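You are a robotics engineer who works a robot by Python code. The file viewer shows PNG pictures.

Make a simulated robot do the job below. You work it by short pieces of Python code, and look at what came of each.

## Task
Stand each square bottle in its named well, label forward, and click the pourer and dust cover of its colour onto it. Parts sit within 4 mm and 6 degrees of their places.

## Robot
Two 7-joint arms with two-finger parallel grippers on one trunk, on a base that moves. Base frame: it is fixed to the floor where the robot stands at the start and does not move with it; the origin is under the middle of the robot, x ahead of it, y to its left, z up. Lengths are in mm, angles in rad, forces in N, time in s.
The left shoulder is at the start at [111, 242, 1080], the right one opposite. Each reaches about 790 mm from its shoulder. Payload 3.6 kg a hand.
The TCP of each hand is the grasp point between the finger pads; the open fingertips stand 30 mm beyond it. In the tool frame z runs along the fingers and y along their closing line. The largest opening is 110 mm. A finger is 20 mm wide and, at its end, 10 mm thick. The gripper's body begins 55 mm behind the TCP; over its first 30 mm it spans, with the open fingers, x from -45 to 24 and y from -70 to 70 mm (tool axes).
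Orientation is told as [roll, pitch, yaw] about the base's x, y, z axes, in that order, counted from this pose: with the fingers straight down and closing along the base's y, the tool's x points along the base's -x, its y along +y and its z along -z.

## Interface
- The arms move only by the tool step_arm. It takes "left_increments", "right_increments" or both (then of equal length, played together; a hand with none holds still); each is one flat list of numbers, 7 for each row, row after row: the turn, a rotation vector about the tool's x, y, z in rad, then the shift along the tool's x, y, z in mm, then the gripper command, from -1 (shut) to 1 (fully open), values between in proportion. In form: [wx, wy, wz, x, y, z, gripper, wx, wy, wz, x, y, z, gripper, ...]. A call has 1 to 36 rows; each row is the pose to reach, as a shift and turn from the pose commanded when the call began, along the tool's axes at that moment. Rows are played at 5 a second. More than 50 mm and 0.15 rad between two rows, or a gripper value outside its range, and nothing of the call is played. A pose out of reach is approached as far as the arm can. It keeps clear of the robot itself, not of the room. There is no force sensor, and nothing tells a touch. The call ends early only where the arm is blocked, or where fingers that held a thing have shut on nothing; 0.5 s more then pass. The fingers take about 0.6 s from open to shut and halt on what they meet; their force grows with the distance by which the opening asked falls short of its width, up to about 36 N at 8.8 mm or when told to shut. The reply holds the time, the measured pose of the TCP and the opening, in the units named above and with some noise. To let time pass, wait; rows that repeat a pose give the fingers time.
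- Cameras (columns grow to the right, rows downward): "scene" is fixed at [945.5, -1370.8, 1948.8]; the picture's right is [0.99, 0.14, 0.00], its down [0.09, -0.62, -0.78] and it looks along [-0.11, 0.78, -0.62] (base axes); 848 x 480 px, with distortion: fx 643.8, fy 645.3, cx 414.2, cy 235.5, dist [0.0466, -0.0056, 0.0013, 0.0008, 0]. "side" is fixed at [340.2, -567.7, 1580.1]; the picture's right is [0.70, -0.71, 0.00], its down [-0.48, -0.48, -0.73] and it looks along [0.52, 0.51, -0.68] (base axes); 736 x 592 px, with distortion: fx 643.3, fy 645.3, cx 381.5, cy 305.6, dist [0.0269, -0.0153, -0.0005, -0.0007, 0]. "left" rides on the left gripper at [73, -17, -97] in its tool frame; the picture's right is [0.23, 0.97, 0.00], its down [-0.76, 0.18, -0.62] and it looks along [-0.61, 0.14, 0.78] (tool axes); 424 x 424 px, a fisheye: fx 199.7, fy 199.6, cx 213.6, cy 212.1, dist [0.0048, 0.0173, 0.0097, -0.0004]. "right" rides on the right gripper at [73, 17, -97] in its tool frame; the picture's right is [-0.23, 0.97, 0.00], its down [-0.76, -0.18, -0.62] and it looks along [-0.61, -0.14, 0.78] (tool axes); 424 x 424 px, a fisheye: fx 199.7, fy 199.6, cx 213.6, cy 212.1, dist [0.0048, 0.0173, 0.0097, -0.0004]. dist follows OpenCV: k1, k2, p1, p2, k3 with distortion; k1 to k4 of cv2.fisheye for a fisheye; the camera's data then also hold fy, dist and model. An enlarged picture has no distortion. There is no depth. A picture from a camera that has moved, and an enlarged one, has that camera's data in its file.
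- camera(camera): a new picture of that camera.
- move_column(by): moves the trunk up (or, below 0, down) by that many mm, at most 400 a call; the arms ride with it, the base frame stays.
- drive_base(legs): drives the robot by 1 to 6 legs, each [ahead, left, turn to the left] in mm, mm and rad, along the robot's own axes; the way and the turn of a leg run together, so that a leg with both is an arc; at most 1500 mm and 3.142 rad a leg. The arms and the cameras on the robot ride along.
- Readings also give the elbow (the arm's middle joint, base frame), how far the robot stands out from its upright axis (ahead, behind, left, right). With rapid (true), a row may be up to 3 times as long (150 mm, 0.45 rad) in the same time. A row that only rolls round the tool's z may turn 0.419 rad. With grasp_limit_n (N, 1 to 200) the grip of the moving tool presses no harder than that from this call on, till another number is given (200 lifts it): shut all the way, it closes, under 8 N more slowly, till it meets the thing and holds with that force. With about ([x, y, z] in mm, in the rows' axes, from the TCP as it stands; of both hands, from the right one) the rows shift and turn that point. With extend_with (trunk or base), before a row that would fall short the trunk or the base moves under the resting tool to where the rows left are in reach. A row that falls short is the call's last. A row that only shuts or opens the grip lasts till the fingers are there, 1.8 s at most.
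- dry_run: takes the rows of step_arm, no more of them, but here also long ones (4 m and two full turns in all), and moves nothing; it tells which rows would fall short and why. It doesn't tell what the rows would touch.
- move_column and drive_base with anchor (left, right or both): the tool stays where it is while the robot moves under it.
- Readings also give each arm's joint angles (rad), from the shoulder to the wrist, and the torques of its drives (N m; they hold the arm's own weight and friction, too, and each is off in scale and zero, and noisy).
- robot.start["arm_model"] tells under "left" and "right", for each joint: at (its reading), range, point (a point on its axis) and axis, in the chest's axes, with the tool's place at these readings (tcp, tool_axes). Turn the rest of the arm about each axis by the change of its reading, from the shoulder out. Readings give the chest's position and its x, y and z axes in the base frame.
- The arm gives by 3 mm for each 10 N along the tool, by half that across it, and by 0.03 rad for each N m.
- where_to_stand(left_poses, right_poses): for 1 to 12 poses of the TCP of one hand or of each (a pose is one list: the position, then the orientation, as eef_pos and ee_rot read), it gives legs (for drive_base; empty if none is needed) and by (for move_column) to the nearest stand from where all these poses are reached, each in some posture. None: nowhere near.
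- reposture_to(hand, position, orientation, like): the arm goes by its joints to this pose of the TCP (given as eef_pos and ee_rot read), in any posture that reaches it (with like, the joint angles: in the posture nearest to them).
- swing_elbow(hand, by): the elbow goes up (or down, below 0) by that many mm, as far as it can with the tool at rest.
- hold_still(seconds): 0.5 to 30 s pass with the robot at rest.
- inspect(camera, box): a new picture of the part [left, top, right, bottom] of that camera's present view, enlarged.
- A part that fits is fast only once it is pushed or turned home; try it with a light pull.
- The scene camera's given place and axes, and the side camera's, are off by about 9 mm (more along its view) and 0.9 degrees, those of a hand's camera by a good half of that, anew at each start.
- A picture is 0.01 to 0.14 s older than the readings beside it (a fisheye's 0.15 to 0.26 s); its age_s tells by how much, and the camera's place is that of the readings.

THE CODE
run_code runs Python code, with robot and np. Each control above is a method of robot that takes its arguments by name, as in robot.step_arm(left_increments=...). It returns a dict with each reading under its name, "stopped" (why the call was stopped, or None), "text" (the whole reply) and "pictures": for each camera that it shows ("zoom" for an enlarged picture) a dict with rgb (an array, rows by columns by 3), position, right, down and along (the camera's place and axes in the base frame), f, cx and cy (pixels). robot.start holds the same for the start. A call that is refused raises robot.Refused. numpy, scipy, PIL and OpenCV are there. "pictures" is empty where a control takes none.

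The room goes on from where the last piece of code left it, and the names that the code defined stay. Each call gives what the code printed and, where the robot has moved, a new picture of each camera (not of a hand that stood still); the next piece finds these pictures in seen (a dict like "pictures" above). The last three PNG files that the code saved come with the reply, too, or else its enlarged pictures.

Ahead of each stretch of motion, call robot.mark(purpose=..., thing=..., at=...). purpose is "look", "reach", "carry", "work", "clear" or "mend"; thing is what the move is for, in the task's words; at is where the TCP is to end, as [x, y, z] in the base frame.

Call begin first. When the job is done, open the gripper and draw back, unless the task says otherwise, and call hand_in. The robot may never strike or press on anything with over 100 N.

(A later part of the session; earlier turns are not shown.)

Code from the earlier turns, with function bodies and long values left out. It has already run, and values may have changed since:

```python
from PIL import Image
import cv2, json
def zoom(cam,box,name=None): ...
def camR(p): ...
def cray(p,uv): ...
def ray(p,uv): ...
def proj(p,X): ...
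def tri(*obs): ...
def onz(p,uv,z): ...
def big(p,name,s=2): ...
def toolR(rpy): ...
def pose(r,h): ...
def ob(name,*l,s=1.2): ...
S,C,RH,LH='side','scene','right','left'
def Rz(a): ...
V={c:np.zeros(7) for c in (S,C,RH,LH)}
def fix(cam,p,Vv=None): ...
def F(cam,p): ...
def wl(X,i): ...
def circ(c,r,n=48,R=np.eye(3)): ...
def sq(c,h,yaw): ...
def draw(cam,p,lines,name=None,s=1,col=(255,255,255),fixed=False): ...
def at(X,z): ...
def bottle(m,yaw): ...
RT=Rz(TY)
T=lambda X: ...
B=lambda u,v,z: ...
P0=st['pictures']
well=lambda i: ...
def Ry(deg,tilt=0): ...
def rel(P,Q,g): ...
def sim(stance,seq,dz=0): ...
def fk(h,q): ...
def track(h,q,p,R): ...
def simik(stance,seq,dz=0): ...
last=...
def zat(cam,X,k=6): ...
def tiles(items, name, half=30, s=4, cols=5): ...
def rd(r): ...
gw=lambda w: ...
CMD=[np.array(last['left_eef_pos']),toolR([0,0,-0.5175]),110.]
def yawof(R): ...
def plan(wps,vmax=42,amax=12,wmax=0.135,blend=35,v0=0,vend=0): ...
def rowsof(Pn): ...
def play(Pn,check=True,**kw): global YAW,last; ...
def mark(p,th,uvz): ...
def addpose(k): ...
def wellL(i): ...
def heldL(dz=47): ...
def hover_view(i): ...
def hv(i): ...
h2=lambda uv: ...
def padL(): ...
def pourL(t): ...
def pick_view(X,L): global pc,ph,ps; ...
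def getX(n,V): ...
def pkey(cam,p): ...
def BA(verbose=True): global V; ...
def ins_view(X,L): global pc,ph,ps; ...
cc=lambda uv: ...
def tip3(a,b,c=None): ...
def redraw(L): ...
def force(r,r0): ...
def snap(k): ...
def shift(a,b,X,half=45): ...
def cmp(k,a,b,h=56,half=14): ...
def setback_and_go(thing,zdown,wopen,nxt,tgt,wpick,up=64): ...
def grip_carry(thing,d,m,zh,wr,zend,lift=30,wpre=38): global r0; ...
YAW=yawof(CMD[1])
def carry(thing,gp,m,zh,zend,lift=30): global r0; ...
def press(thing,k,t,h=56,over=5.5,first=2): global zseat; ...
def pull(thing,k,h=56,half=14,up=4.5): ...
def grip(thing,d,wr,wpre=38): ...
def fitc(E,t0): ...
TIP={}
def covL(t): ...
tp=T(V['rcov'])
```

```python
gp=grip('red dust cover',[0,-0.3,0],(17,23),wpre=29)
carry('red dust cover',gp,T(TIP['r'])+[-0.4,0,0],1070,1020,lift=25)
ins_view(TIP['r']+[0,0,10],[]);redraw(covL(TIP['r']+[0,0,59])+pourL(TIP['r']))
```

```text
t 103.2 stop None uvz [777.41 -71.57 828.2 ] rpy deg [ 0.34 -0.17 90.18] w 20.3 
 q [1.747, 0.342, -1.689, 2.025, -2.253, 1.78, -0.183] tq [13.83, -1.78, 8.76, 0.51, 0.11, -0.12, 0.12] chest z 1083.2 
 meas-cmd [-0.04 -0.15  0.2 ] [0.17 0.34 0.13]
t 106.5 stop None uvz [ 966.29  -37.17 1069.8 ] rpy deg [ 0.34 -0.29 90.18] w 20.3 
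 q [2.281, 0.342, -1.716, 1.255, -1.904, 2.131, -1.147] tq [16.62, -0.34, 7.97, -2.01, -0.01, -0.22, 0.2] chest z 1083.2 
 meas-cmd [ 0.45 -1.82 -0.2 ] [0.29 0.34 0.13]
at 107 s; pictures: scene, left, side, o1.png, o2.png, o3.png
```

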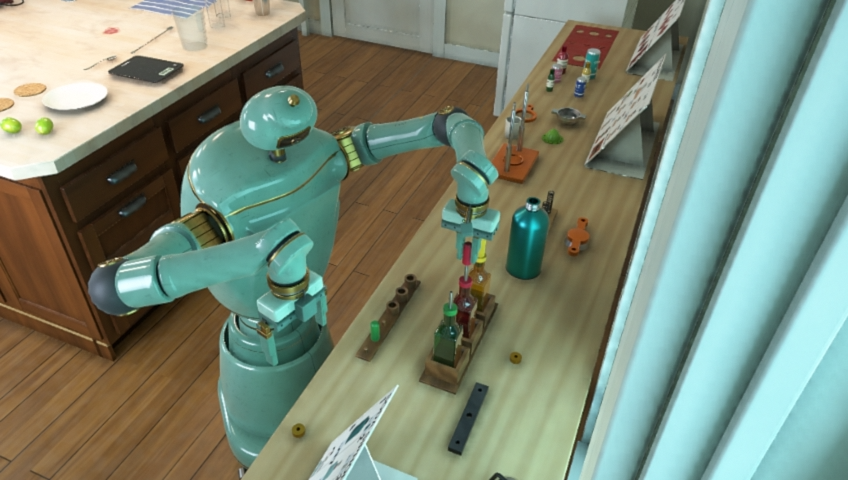

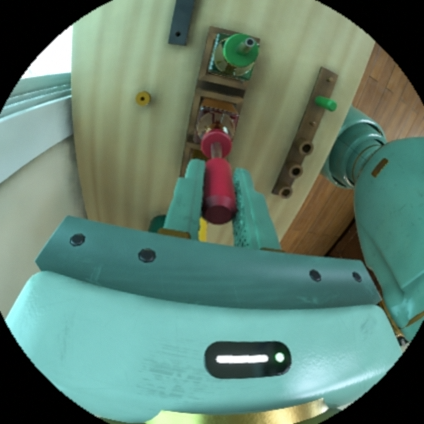

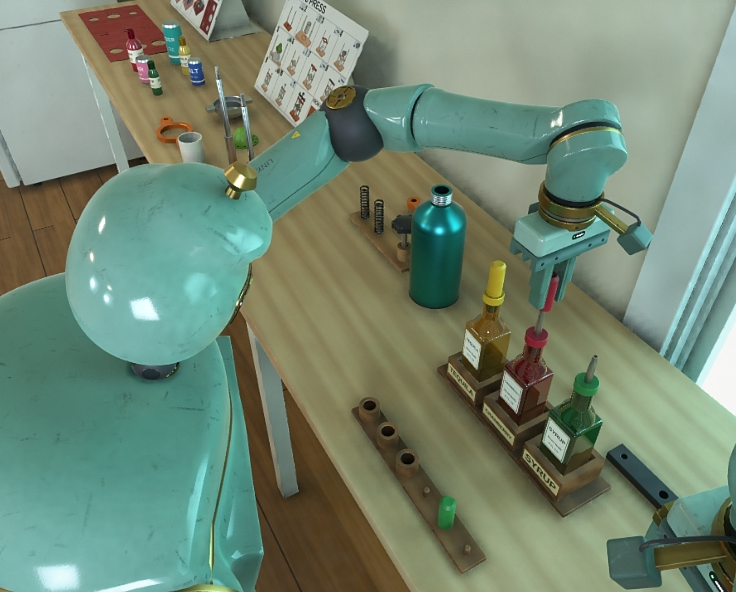

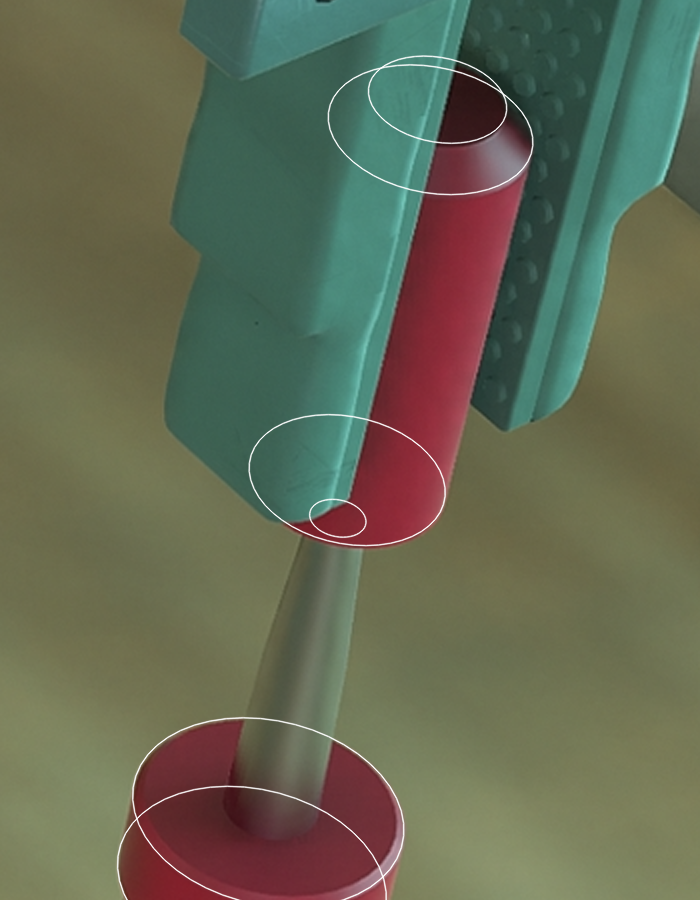

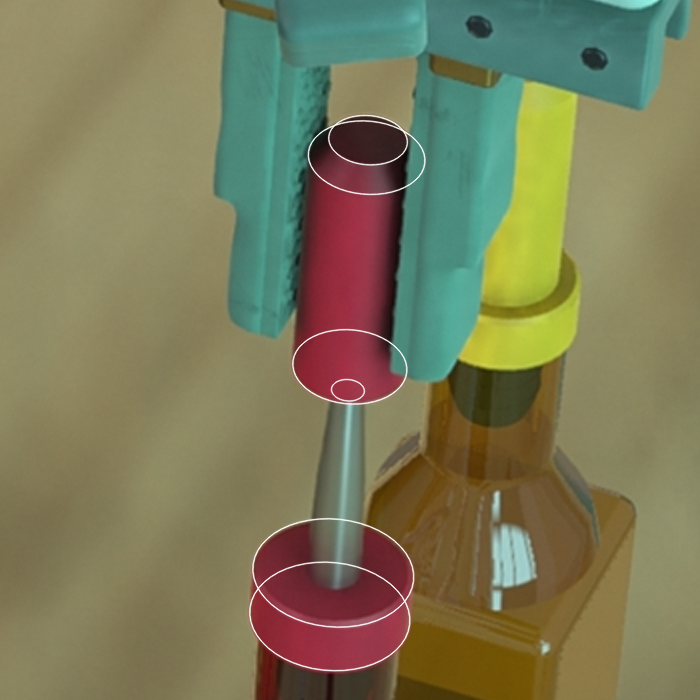

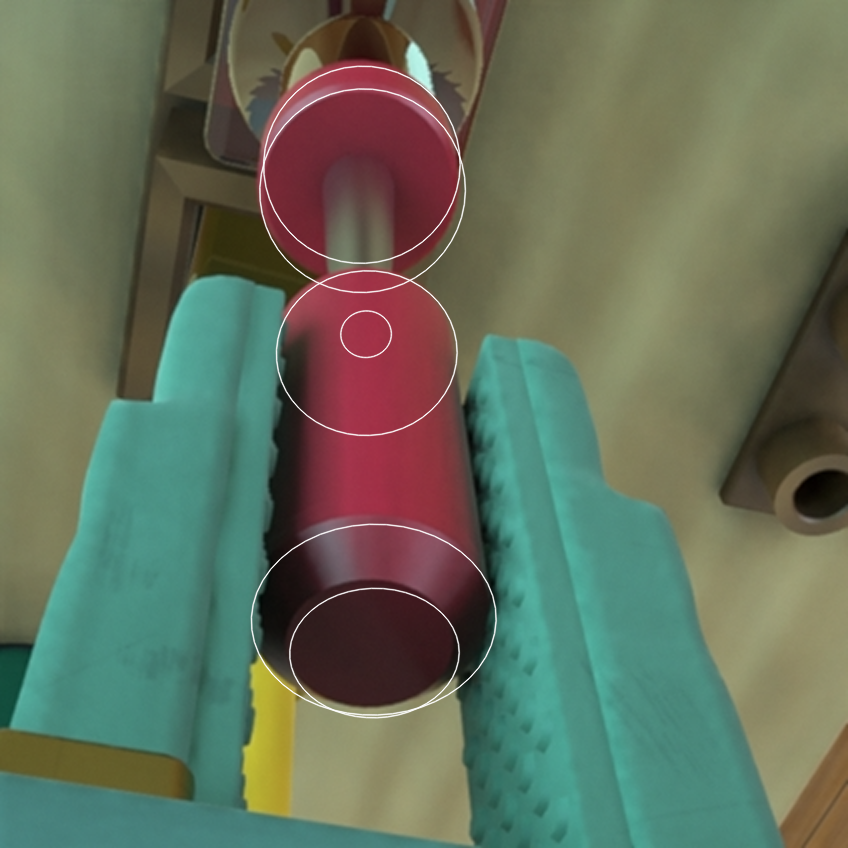

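```python
press('red dust cover','r',TIP['r']+RT@[0,0,58.9],h=65.3,first=3,over=6)
ins_view(V['rm2']+[0,0,30],covL(V['rm2']+[0,0,65.3]))
if T(last['left_eef_pos'])[2]<1024: a,b=pull('red dust cover','r',h=62,half=35,up=4.5)
```

```text
t 108.9 stop None uvz [ 966.7   -36.02 1019.8 ] rpy deg [-0.   -0.06 90.06] w 20.3 
 q [2.162, 0.386, -1.669, 1.353, -1.963, 2.049, -1.045] tq [10.65, -1.62, 4.58, -0.41, 0.15, 0.05, 0.15] chest z 1084.0 
 meas-cmd [ 0.85 -0.67  5.4 ] [0.06 0.   0.01]
[ 1.8   0.8  12.57]
t 110.0 stop None uvz [ 967.01  -36.03 1024.3 ] rpy deg [ 0.06 -0.06 90.06] w 20.3 
 q [2.175, 0.382, -1.672, 1.346, -1.958, 2.058, -1.054] tq [17.71, -1.32, 8.97, -1.99, 0.06, -0.15, 0.12] chest z 1084.0 
 meas-cmd [ 1.17 -0.69 -0.6 ] [0.06 0.06 0.01]
[ 0.45  2.26 -2.21]
bottle (array([  5, -12]), 4.65, 0.97) part (array([  6, -16]), 4.83, 0.99)
at 110 s; pictures: scene, left, side, o2.png, o3.png, cmp.png
```

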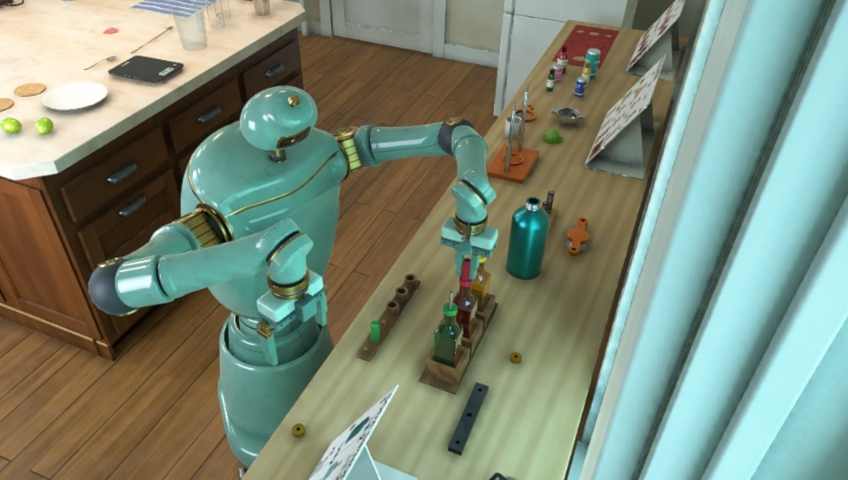

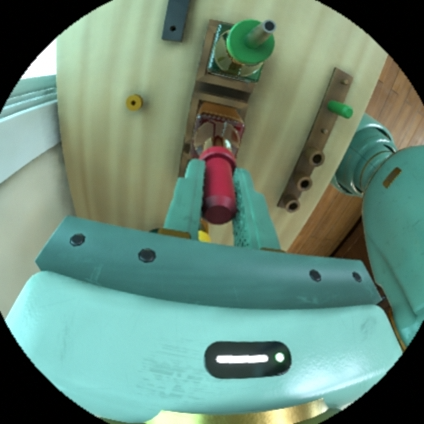

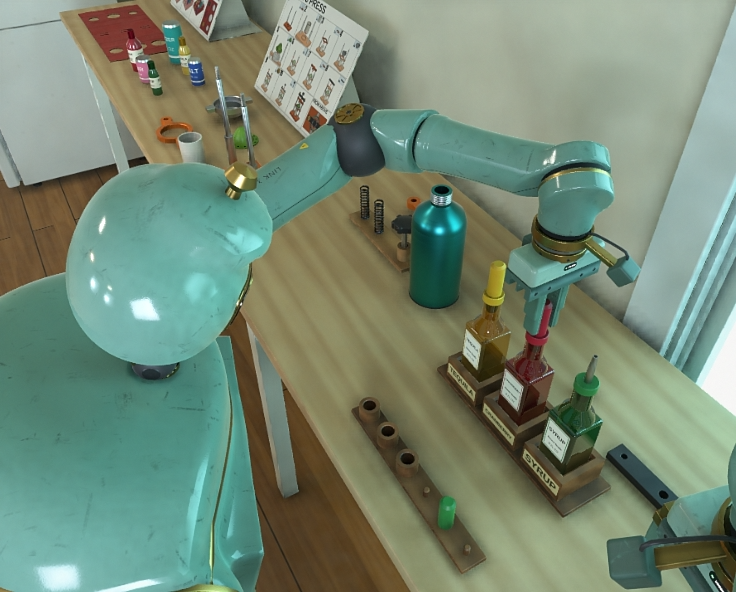

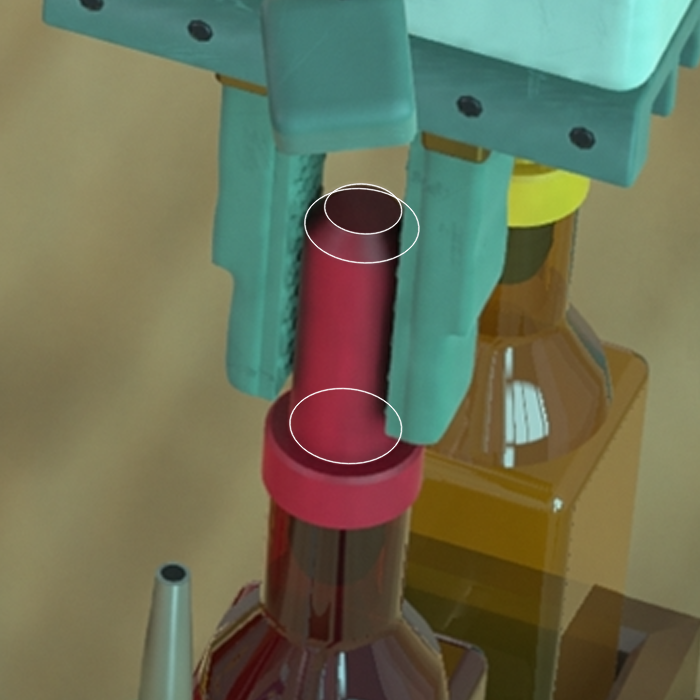

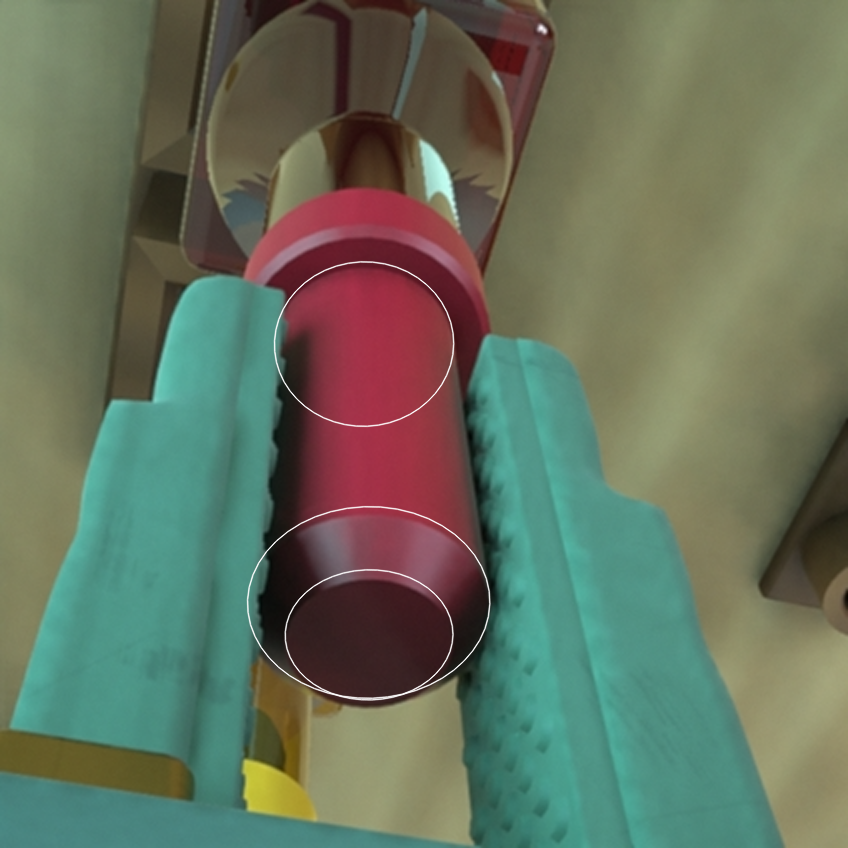

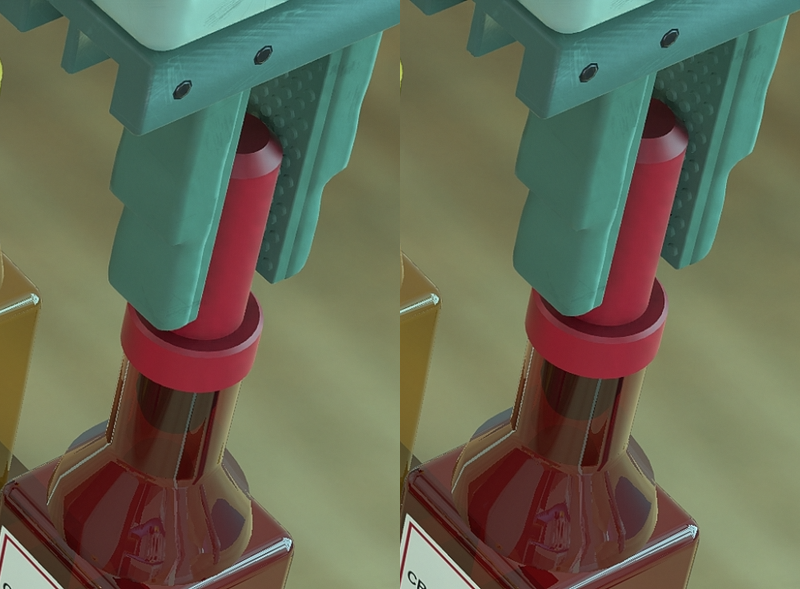

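```python
tp=T(V['gcov'])
setback_and_go('red dust cover',zseat-0.8,44,'green dust cover',at(tp+[0.2,-0.2,0],828),44,up=55)
ph=zoom(LH,[160,130,290,260]);draw(LH,ph,covL(V['gcov']),'o3',s=2);
```

```text
t 111.0 stop None uvz [ 967.06  -35.08 1020.7 ] rpy deg [-0.   -0.06 90.06] w 20.3 
 q [2.166, 0.386, -1.672, 1.353, -1.962, 2.051, -1.045] tq [16.38, -1.53, 7.89, -1.55, 0.22, -0.03, 0.15] chest z 1084.1 
 meas-cmd [1.22 0.26 1.1 ] [0.06 0.   0.01]
t 111.5 stop None uvz [ 966.48  -35.24 1018.8 ] rpy deg [ 0.   -0.17 89.95] w 44.5 
 q [2.166, 0.386, -1.672, 1.358, -1.962, 2.049, -1.044] tq [16.38, -0.52, 8.65, -1.87, 0.06, -0.14, 0.16] chest z 1084.0 
 meas-cmd [ 0.64  0.1  -0.8 ] [ 0.17  0.   -0.1 ]
t 115.6 stop None uvz [ 777.97 -117.7   827.6 ] rpy deg [ 0.   -0.17 90.06] w 44.5 
 q [1.754, 0.194, -1.693, 1.869, -2.225, 1.765, -0.183] tq [13.51, -1.54, 8.67, 0.66, -0.05, -0.19, 0.18] chest z 1083.8 
 meas-cmd [ 0.5   1.39 -0.4 ] [0.17 0.   0.01]
[ 849.64  156.38 1054.1 ]
at 116 s; pictures: scene, left, side, o3.png
```

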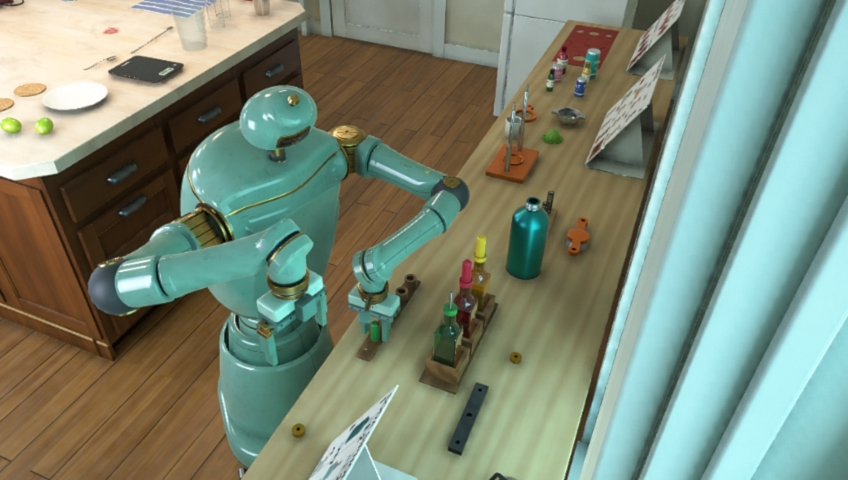

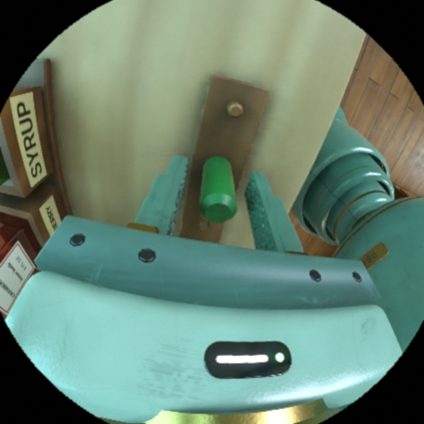

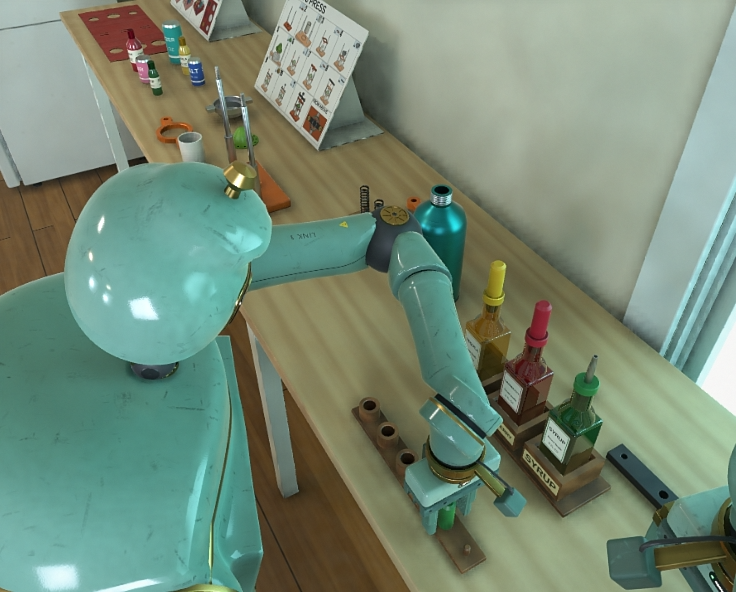

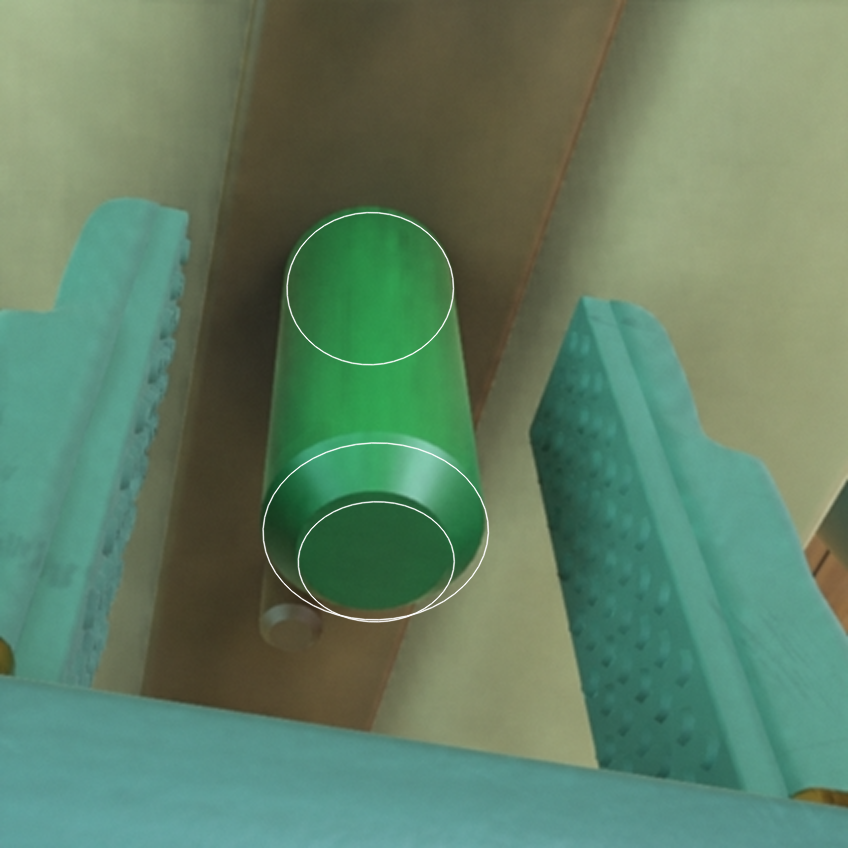

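```python
gp=grip('green dust cover',[0,-0.2,0],(17,23),wpre=29)
carry('green dust cover',gp,T(TIP['g'])+[-0.4,0,0],1070,1020,lift=25)
ins_view(TIP['g']+[0,0,10],[]);redraw(covL(TIP['g']+[0,0,59])+pourL(TIP['g']))
```

```text
t 116.5 stop None uvz [ 777.6  -118.22  827.8 ] rpy deg [ 0.06 -0.17 90.06] w 20.1 
 q [1.756, 0.192, -1.691, 1.866, -2.222, 1.766, -0.187] tq [13.95, -1.81, 9.1, 0.6, -0.02, -0.13, 0.15] chest z 1083.8 
 meas-cmd [ 0.13  1.07 -0.2 ] [0.17 0.06 0.01]
t 120.1 stop None uvz [ 965.4  -131.13 1070.1 ] rpy deg [ 0.06 -0.17 90.06] w 20.1 
 q [2.255, 0.005, -1.74, 0.859, -1.888, 2.15, -1.218] tq [16.95, 1.33, 6.77, -2.4, -0.01, -0.2, 0.19] chest z 1083.4 
 meas-cmd [-0.76 -0.95  0.1 ] [0.17 0.06 0.01]
at 120 s; pictures: scene, left, side, o1.png, o2.png, o3.png
```

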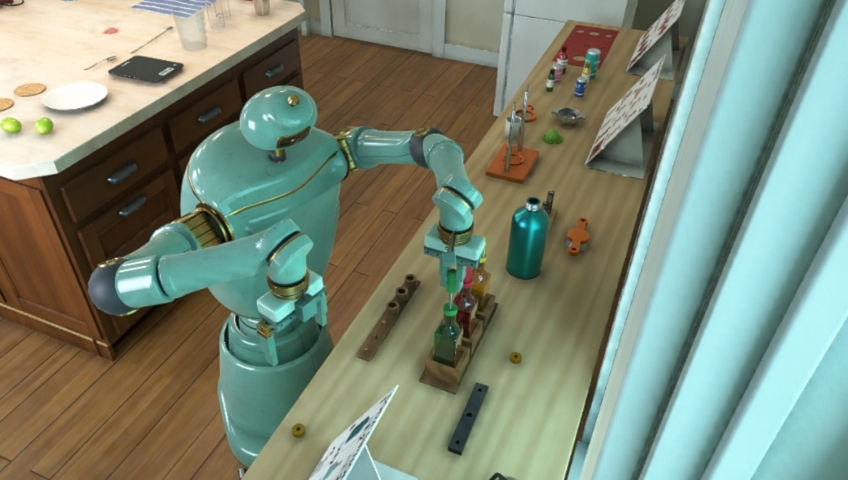

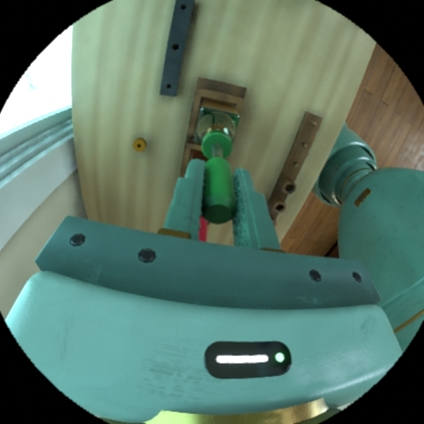

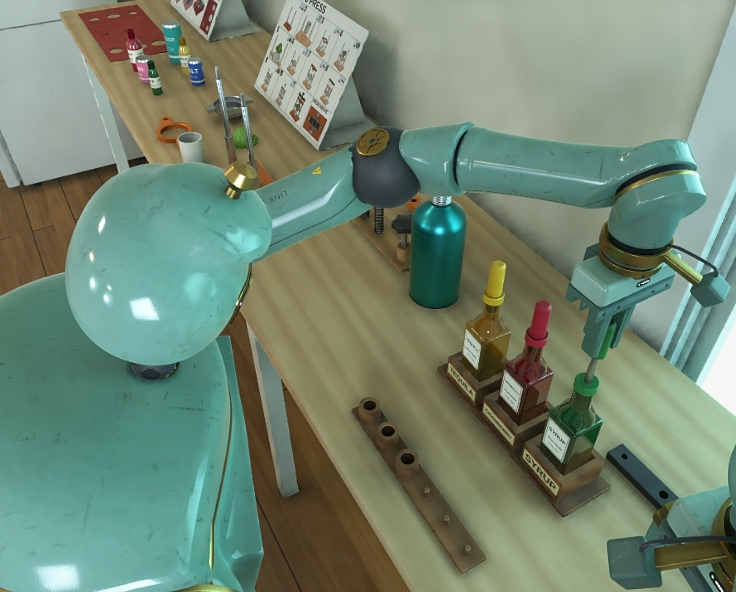

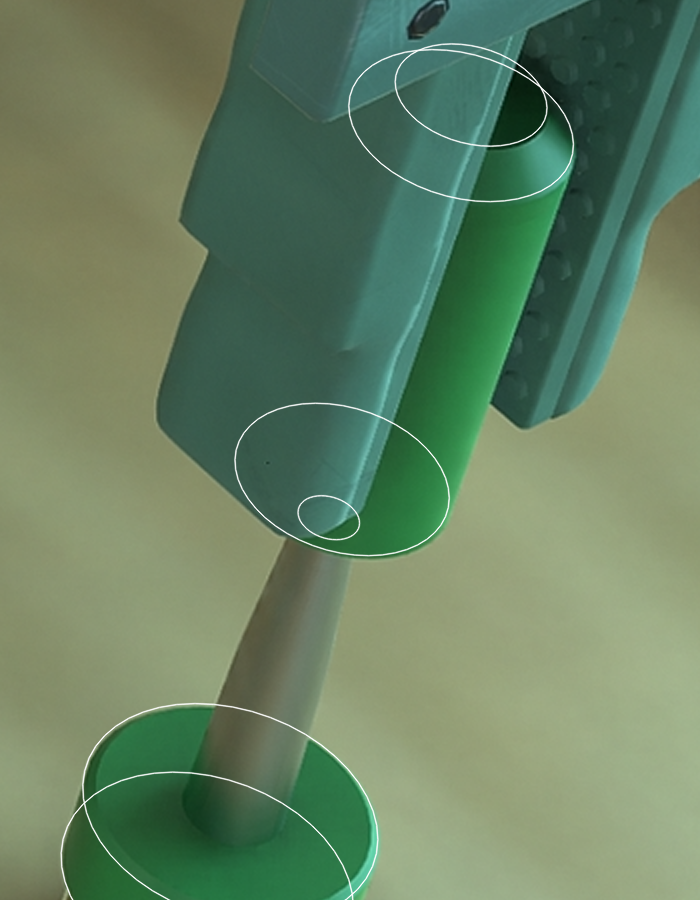

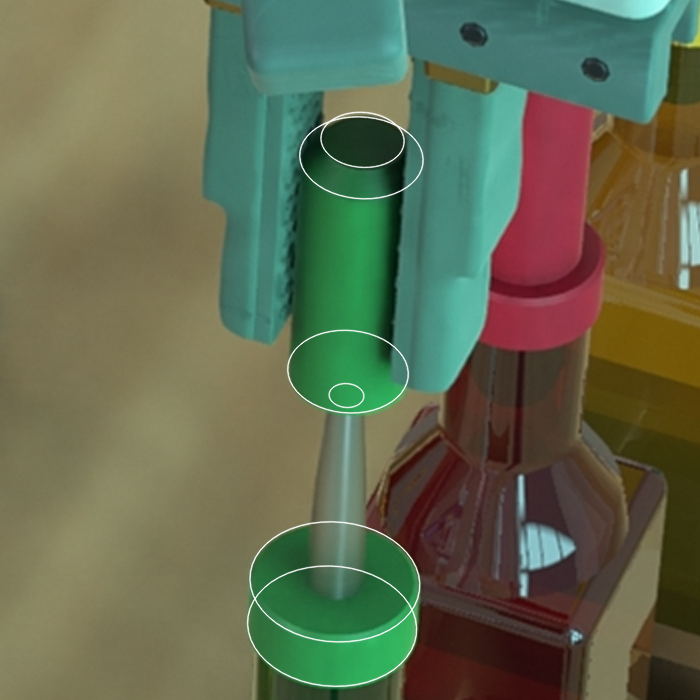

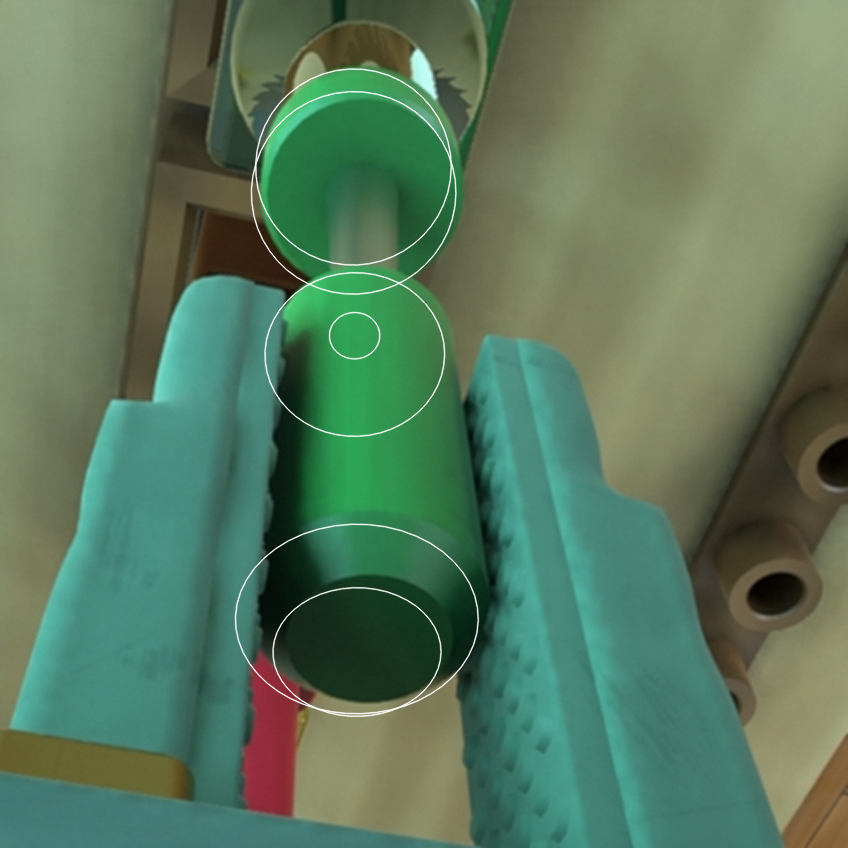

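```python
press('green dust cover','g',TIP['g']+RT@[0,-0.2,58.8],h=65.3,first=3,over=6)
ins_view(V['gm2']+[0,0,30],covL(V['gm2']+[0,0,65.3]))
if T(last['left_eef_pos'])[2]<1024: a,b=pull('green dust cover','g',h=62,half=35,up=4)
```

```text
t 122.4 stop None uvz [ 966.15 -130.09 1019.8 ] rpy deg [-0.23  0.   90.18] w 20.1 
 q [2.147, 0.065, -1.682, 0.995, -1.948, 2.051, -1.084] tq [11.34, -0.23, 4.26, -0.47, 0.14, 0.22, 0.21] chest z 1083.4 
 meas-cmd [-0.01 -0.12  5.3 ] [ 0.   -0.23  0.12]
[ 2.91 -0.4  11.22]
t 123.6 stop None uvz [ 966.32 -131.08 1022.8 ] rpy deg [ 0.06 -0.23 90.12] w 20.1 
 q [2.157, 0.056, -1.689, 0.977, -1.943, 2.065, -1.101] tq [19.09, 0.69, 7.8, -2.13, 0.02, -0.18, 0.2] chest z 1084.1 
 meas-cmd [ 0.16 -1.11 -1.7 ] [0.23 0.06 0.07]
[ 1.16  1.18 -4.04]
bottle (array([ 2, -8]), 2.95, 0.97) part (array([ 7, -9]), 2.94, 0.98)
at 124 s; pictures: scene, left, side, o2.png, o3.png, cmp.png
```

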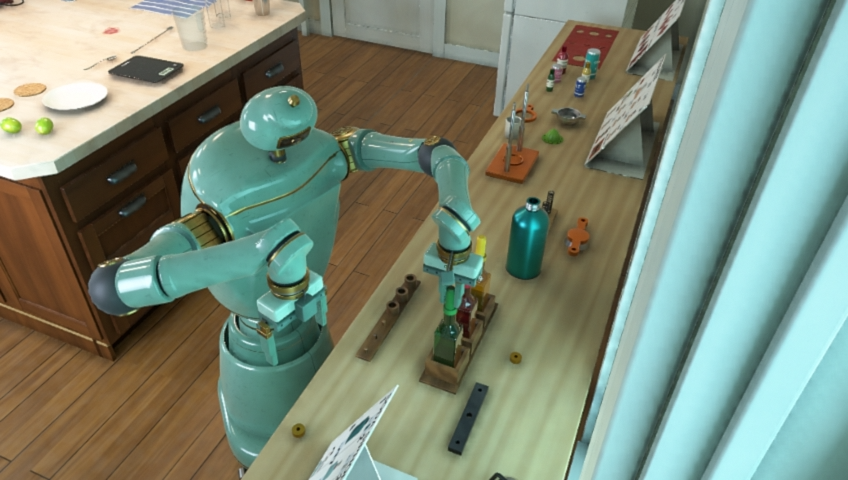

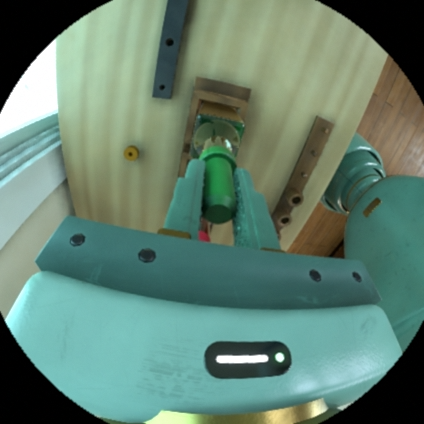

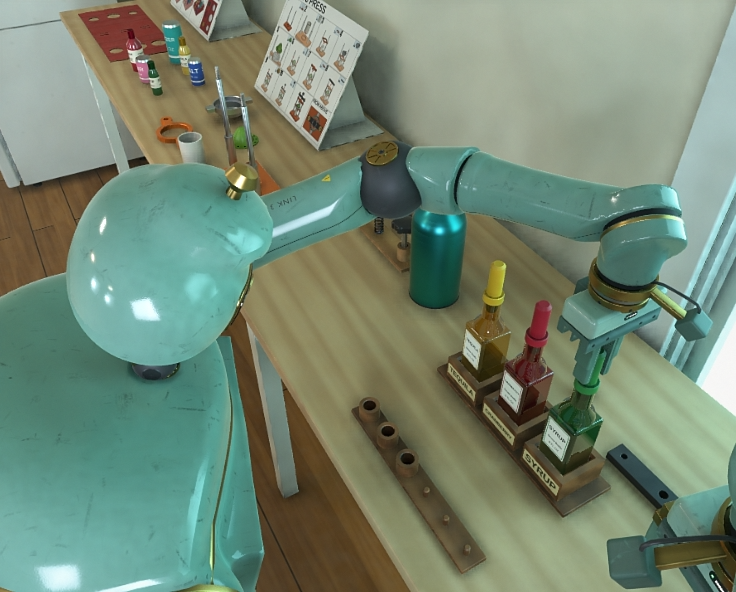

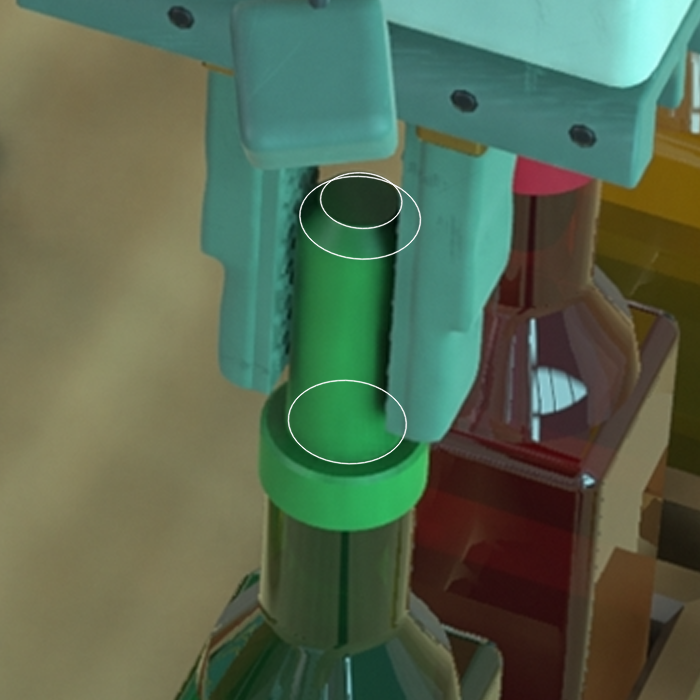

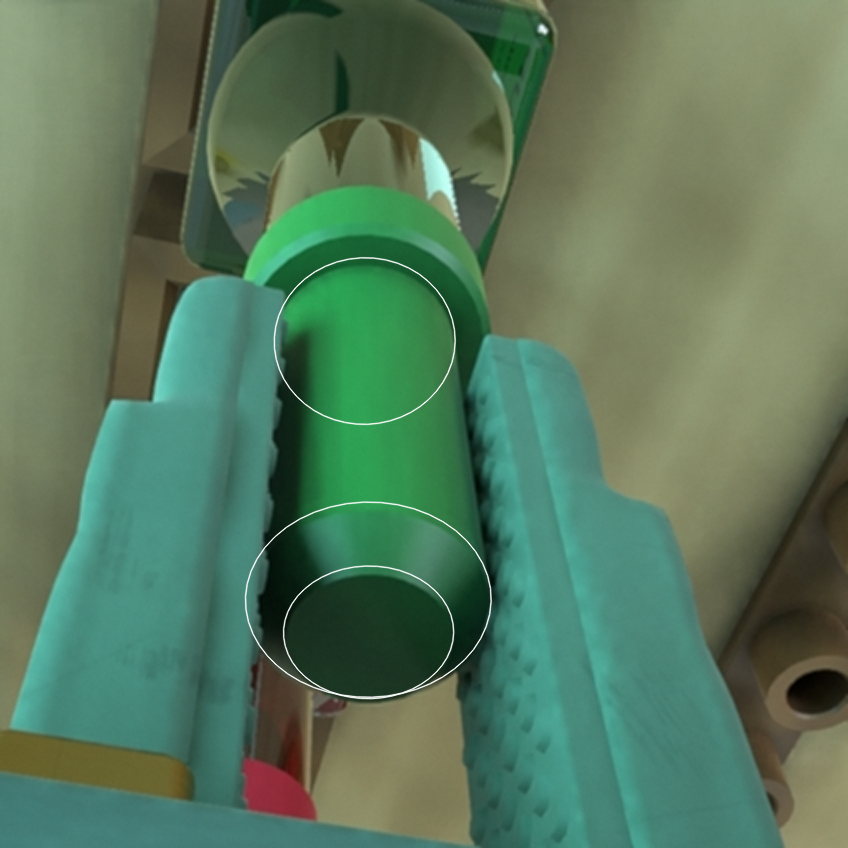

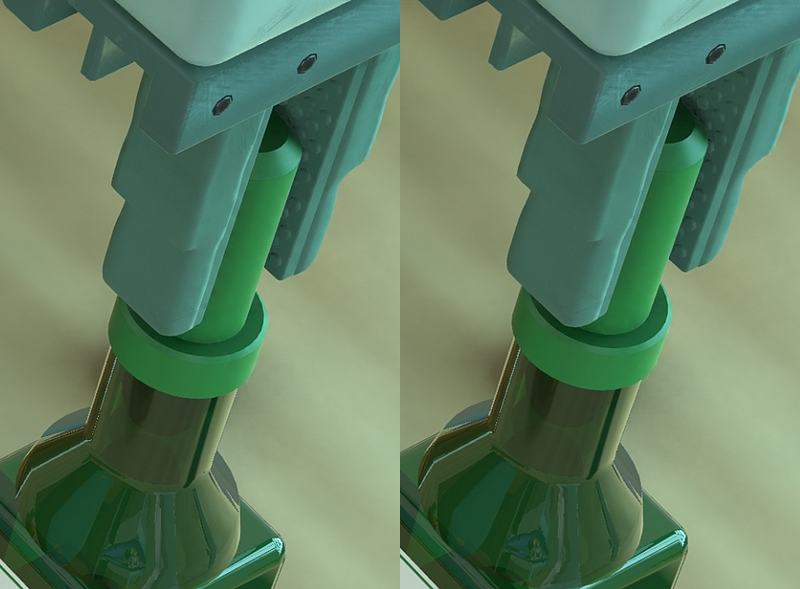

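```python
c=at(T(CMD[0]),zseat-0.3);y=YAW
mark('work','green dust cover',c);play(plan([(c,y,0,4)],amax=5))
tgt=[790,-90,1105]
mark('clear','green dust cover',tgt);play(np.array([np.r_[c,y,50]]))
play(plan([(c+[0,0,66],y,75),(tgt,y,110)],blend=32))
L=[]
for i in (1,0,-1):
    m=at(well(i),966.3);L+=bottle(m,V['rack'][3])[3:4]+[circ(m,15)]+covL(m+[0,0,65.3])[::2]
X=well(0)+[0,0,85]
draw(S,zat(S,X,2.2),L,'o1',s=2);draw(C,zat(C,X,2.8),L,'o2')
a=cv2.GaussianBlur(P0['scene']['rgb'],(3,3),0).astype(float);b=cv2.GaussianBlur(robot.camera(camera='scene')['pictures']['scene']['rgb'],(3,3),0).astype(float)
Image.fromarray(np.clip(np.abs(a-b)*3,0,255).astype(np.uint8)).save('o3.png')
```

```text
t 124.3 stop None uvz [ 966.89 -131.24 1020.3 ] rpy deg [ 0.06 -0.23 90.18] w 20.1 
 q [2.15, 0.061, -1.688, 0.99, -1.944, 2.058, -1.091] tq [17.63, 1.18, 7.54, -1.91, 0.07, -0.2, 0.11] chest z 1084.2 
 meas-cmd [ 0.72 -1.26  0.1 ] [0.23 0.06 0.12]
t 124.8 stop None uvz [ 966.76 -131.17 1019.8 ] rpy deg [ 0.06 -0.23 90.18] w 50.3 
 q [2.15, 0.061, -1.688, 0.991, -1.944, 2.056, -1.089] tq [17.75, 0.94, 7.36, -1.6, -0.01, -0.18, 0.16] chest z 1084.1 
 meas-cmd [ 0.6  -1.19 -0.4 ] [0.23 0.06 0.12]
t 127.2 stop None uvz [ 790.48  -90.25 1104.7 ] rpy deg [ 0.    0.34 90.01] w 108.9 
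 q [2.311, 0.267, -1.421, 1.7, -1.84, 2.196, -0.579] tq [12.6, 0.2, 8.05, -2.83, 0.1, -0.1, 0.11] chest z 1083.3 
 meas-cmd [ 0.48 -0.25 -0.3 ] [-0.34 -0.   -0.05]
at 127 s; pictures: scene, left, side, o1.png, o2.png, o3.png
```

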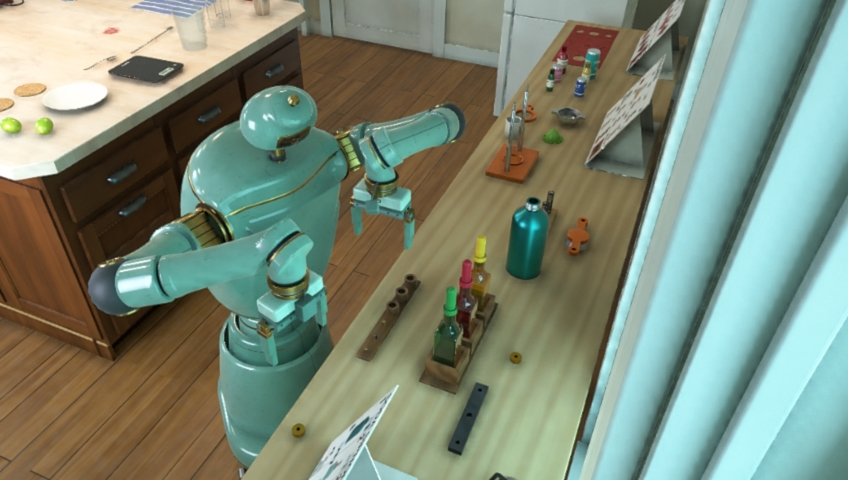

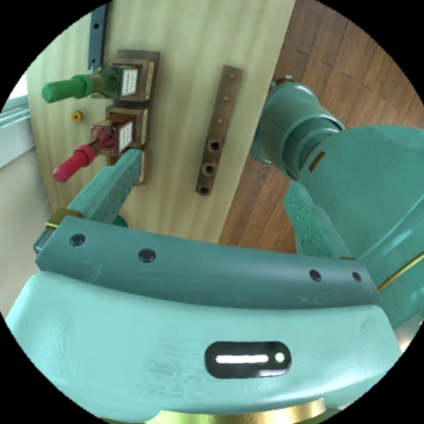

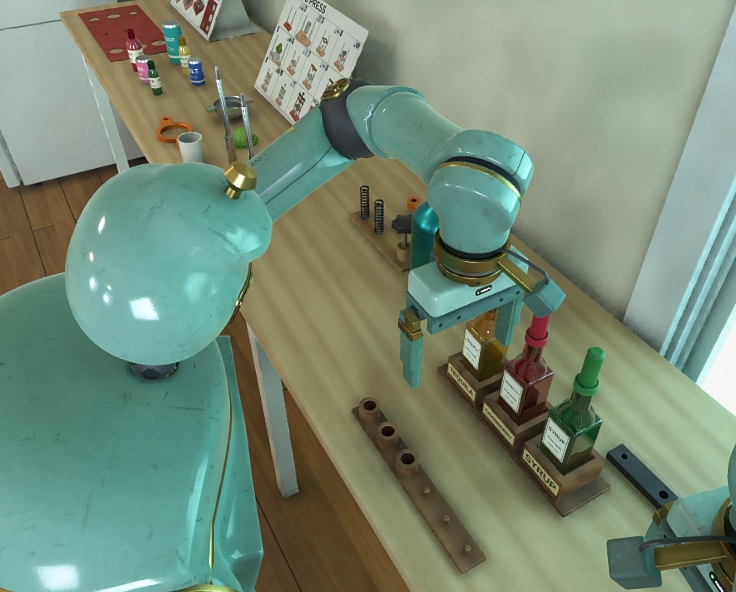

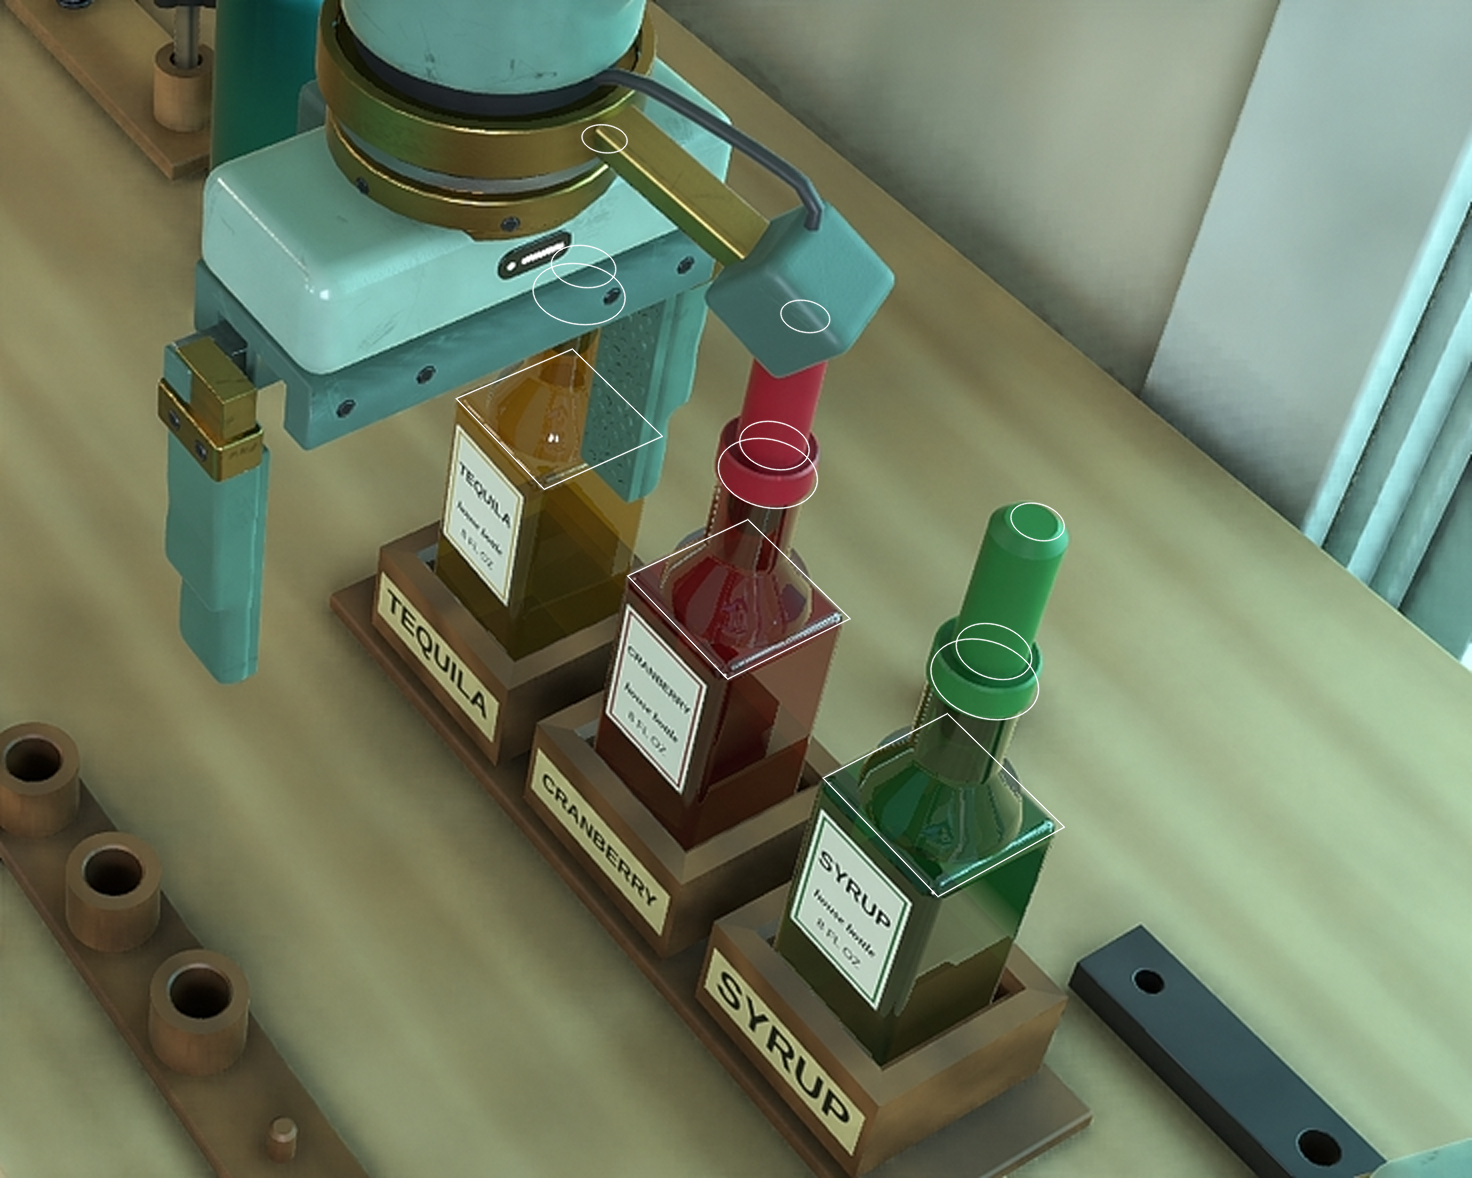

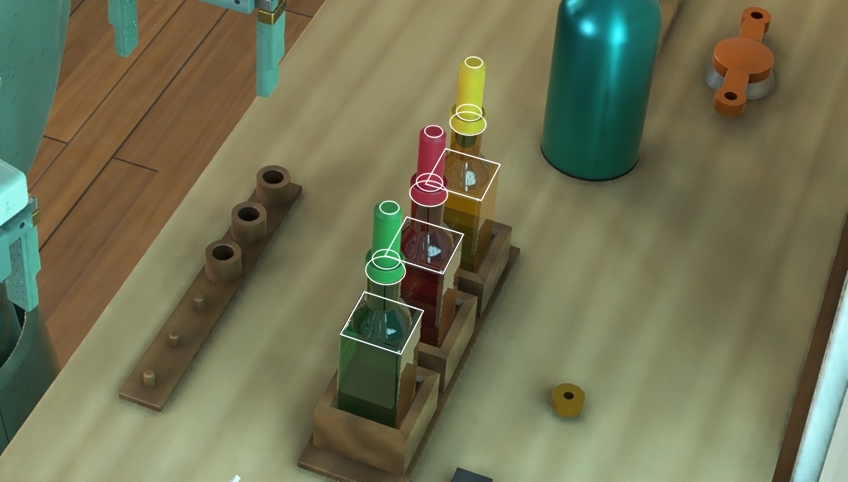

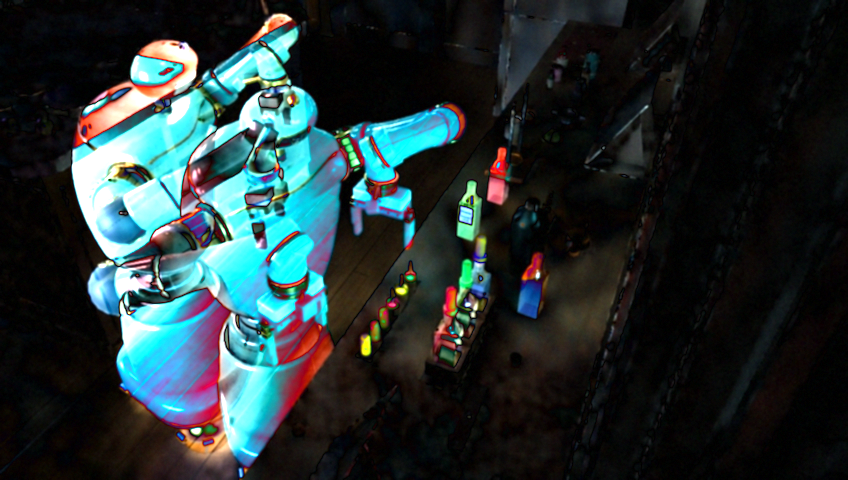

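Request:
hand_in()

```text
Handed in.
```

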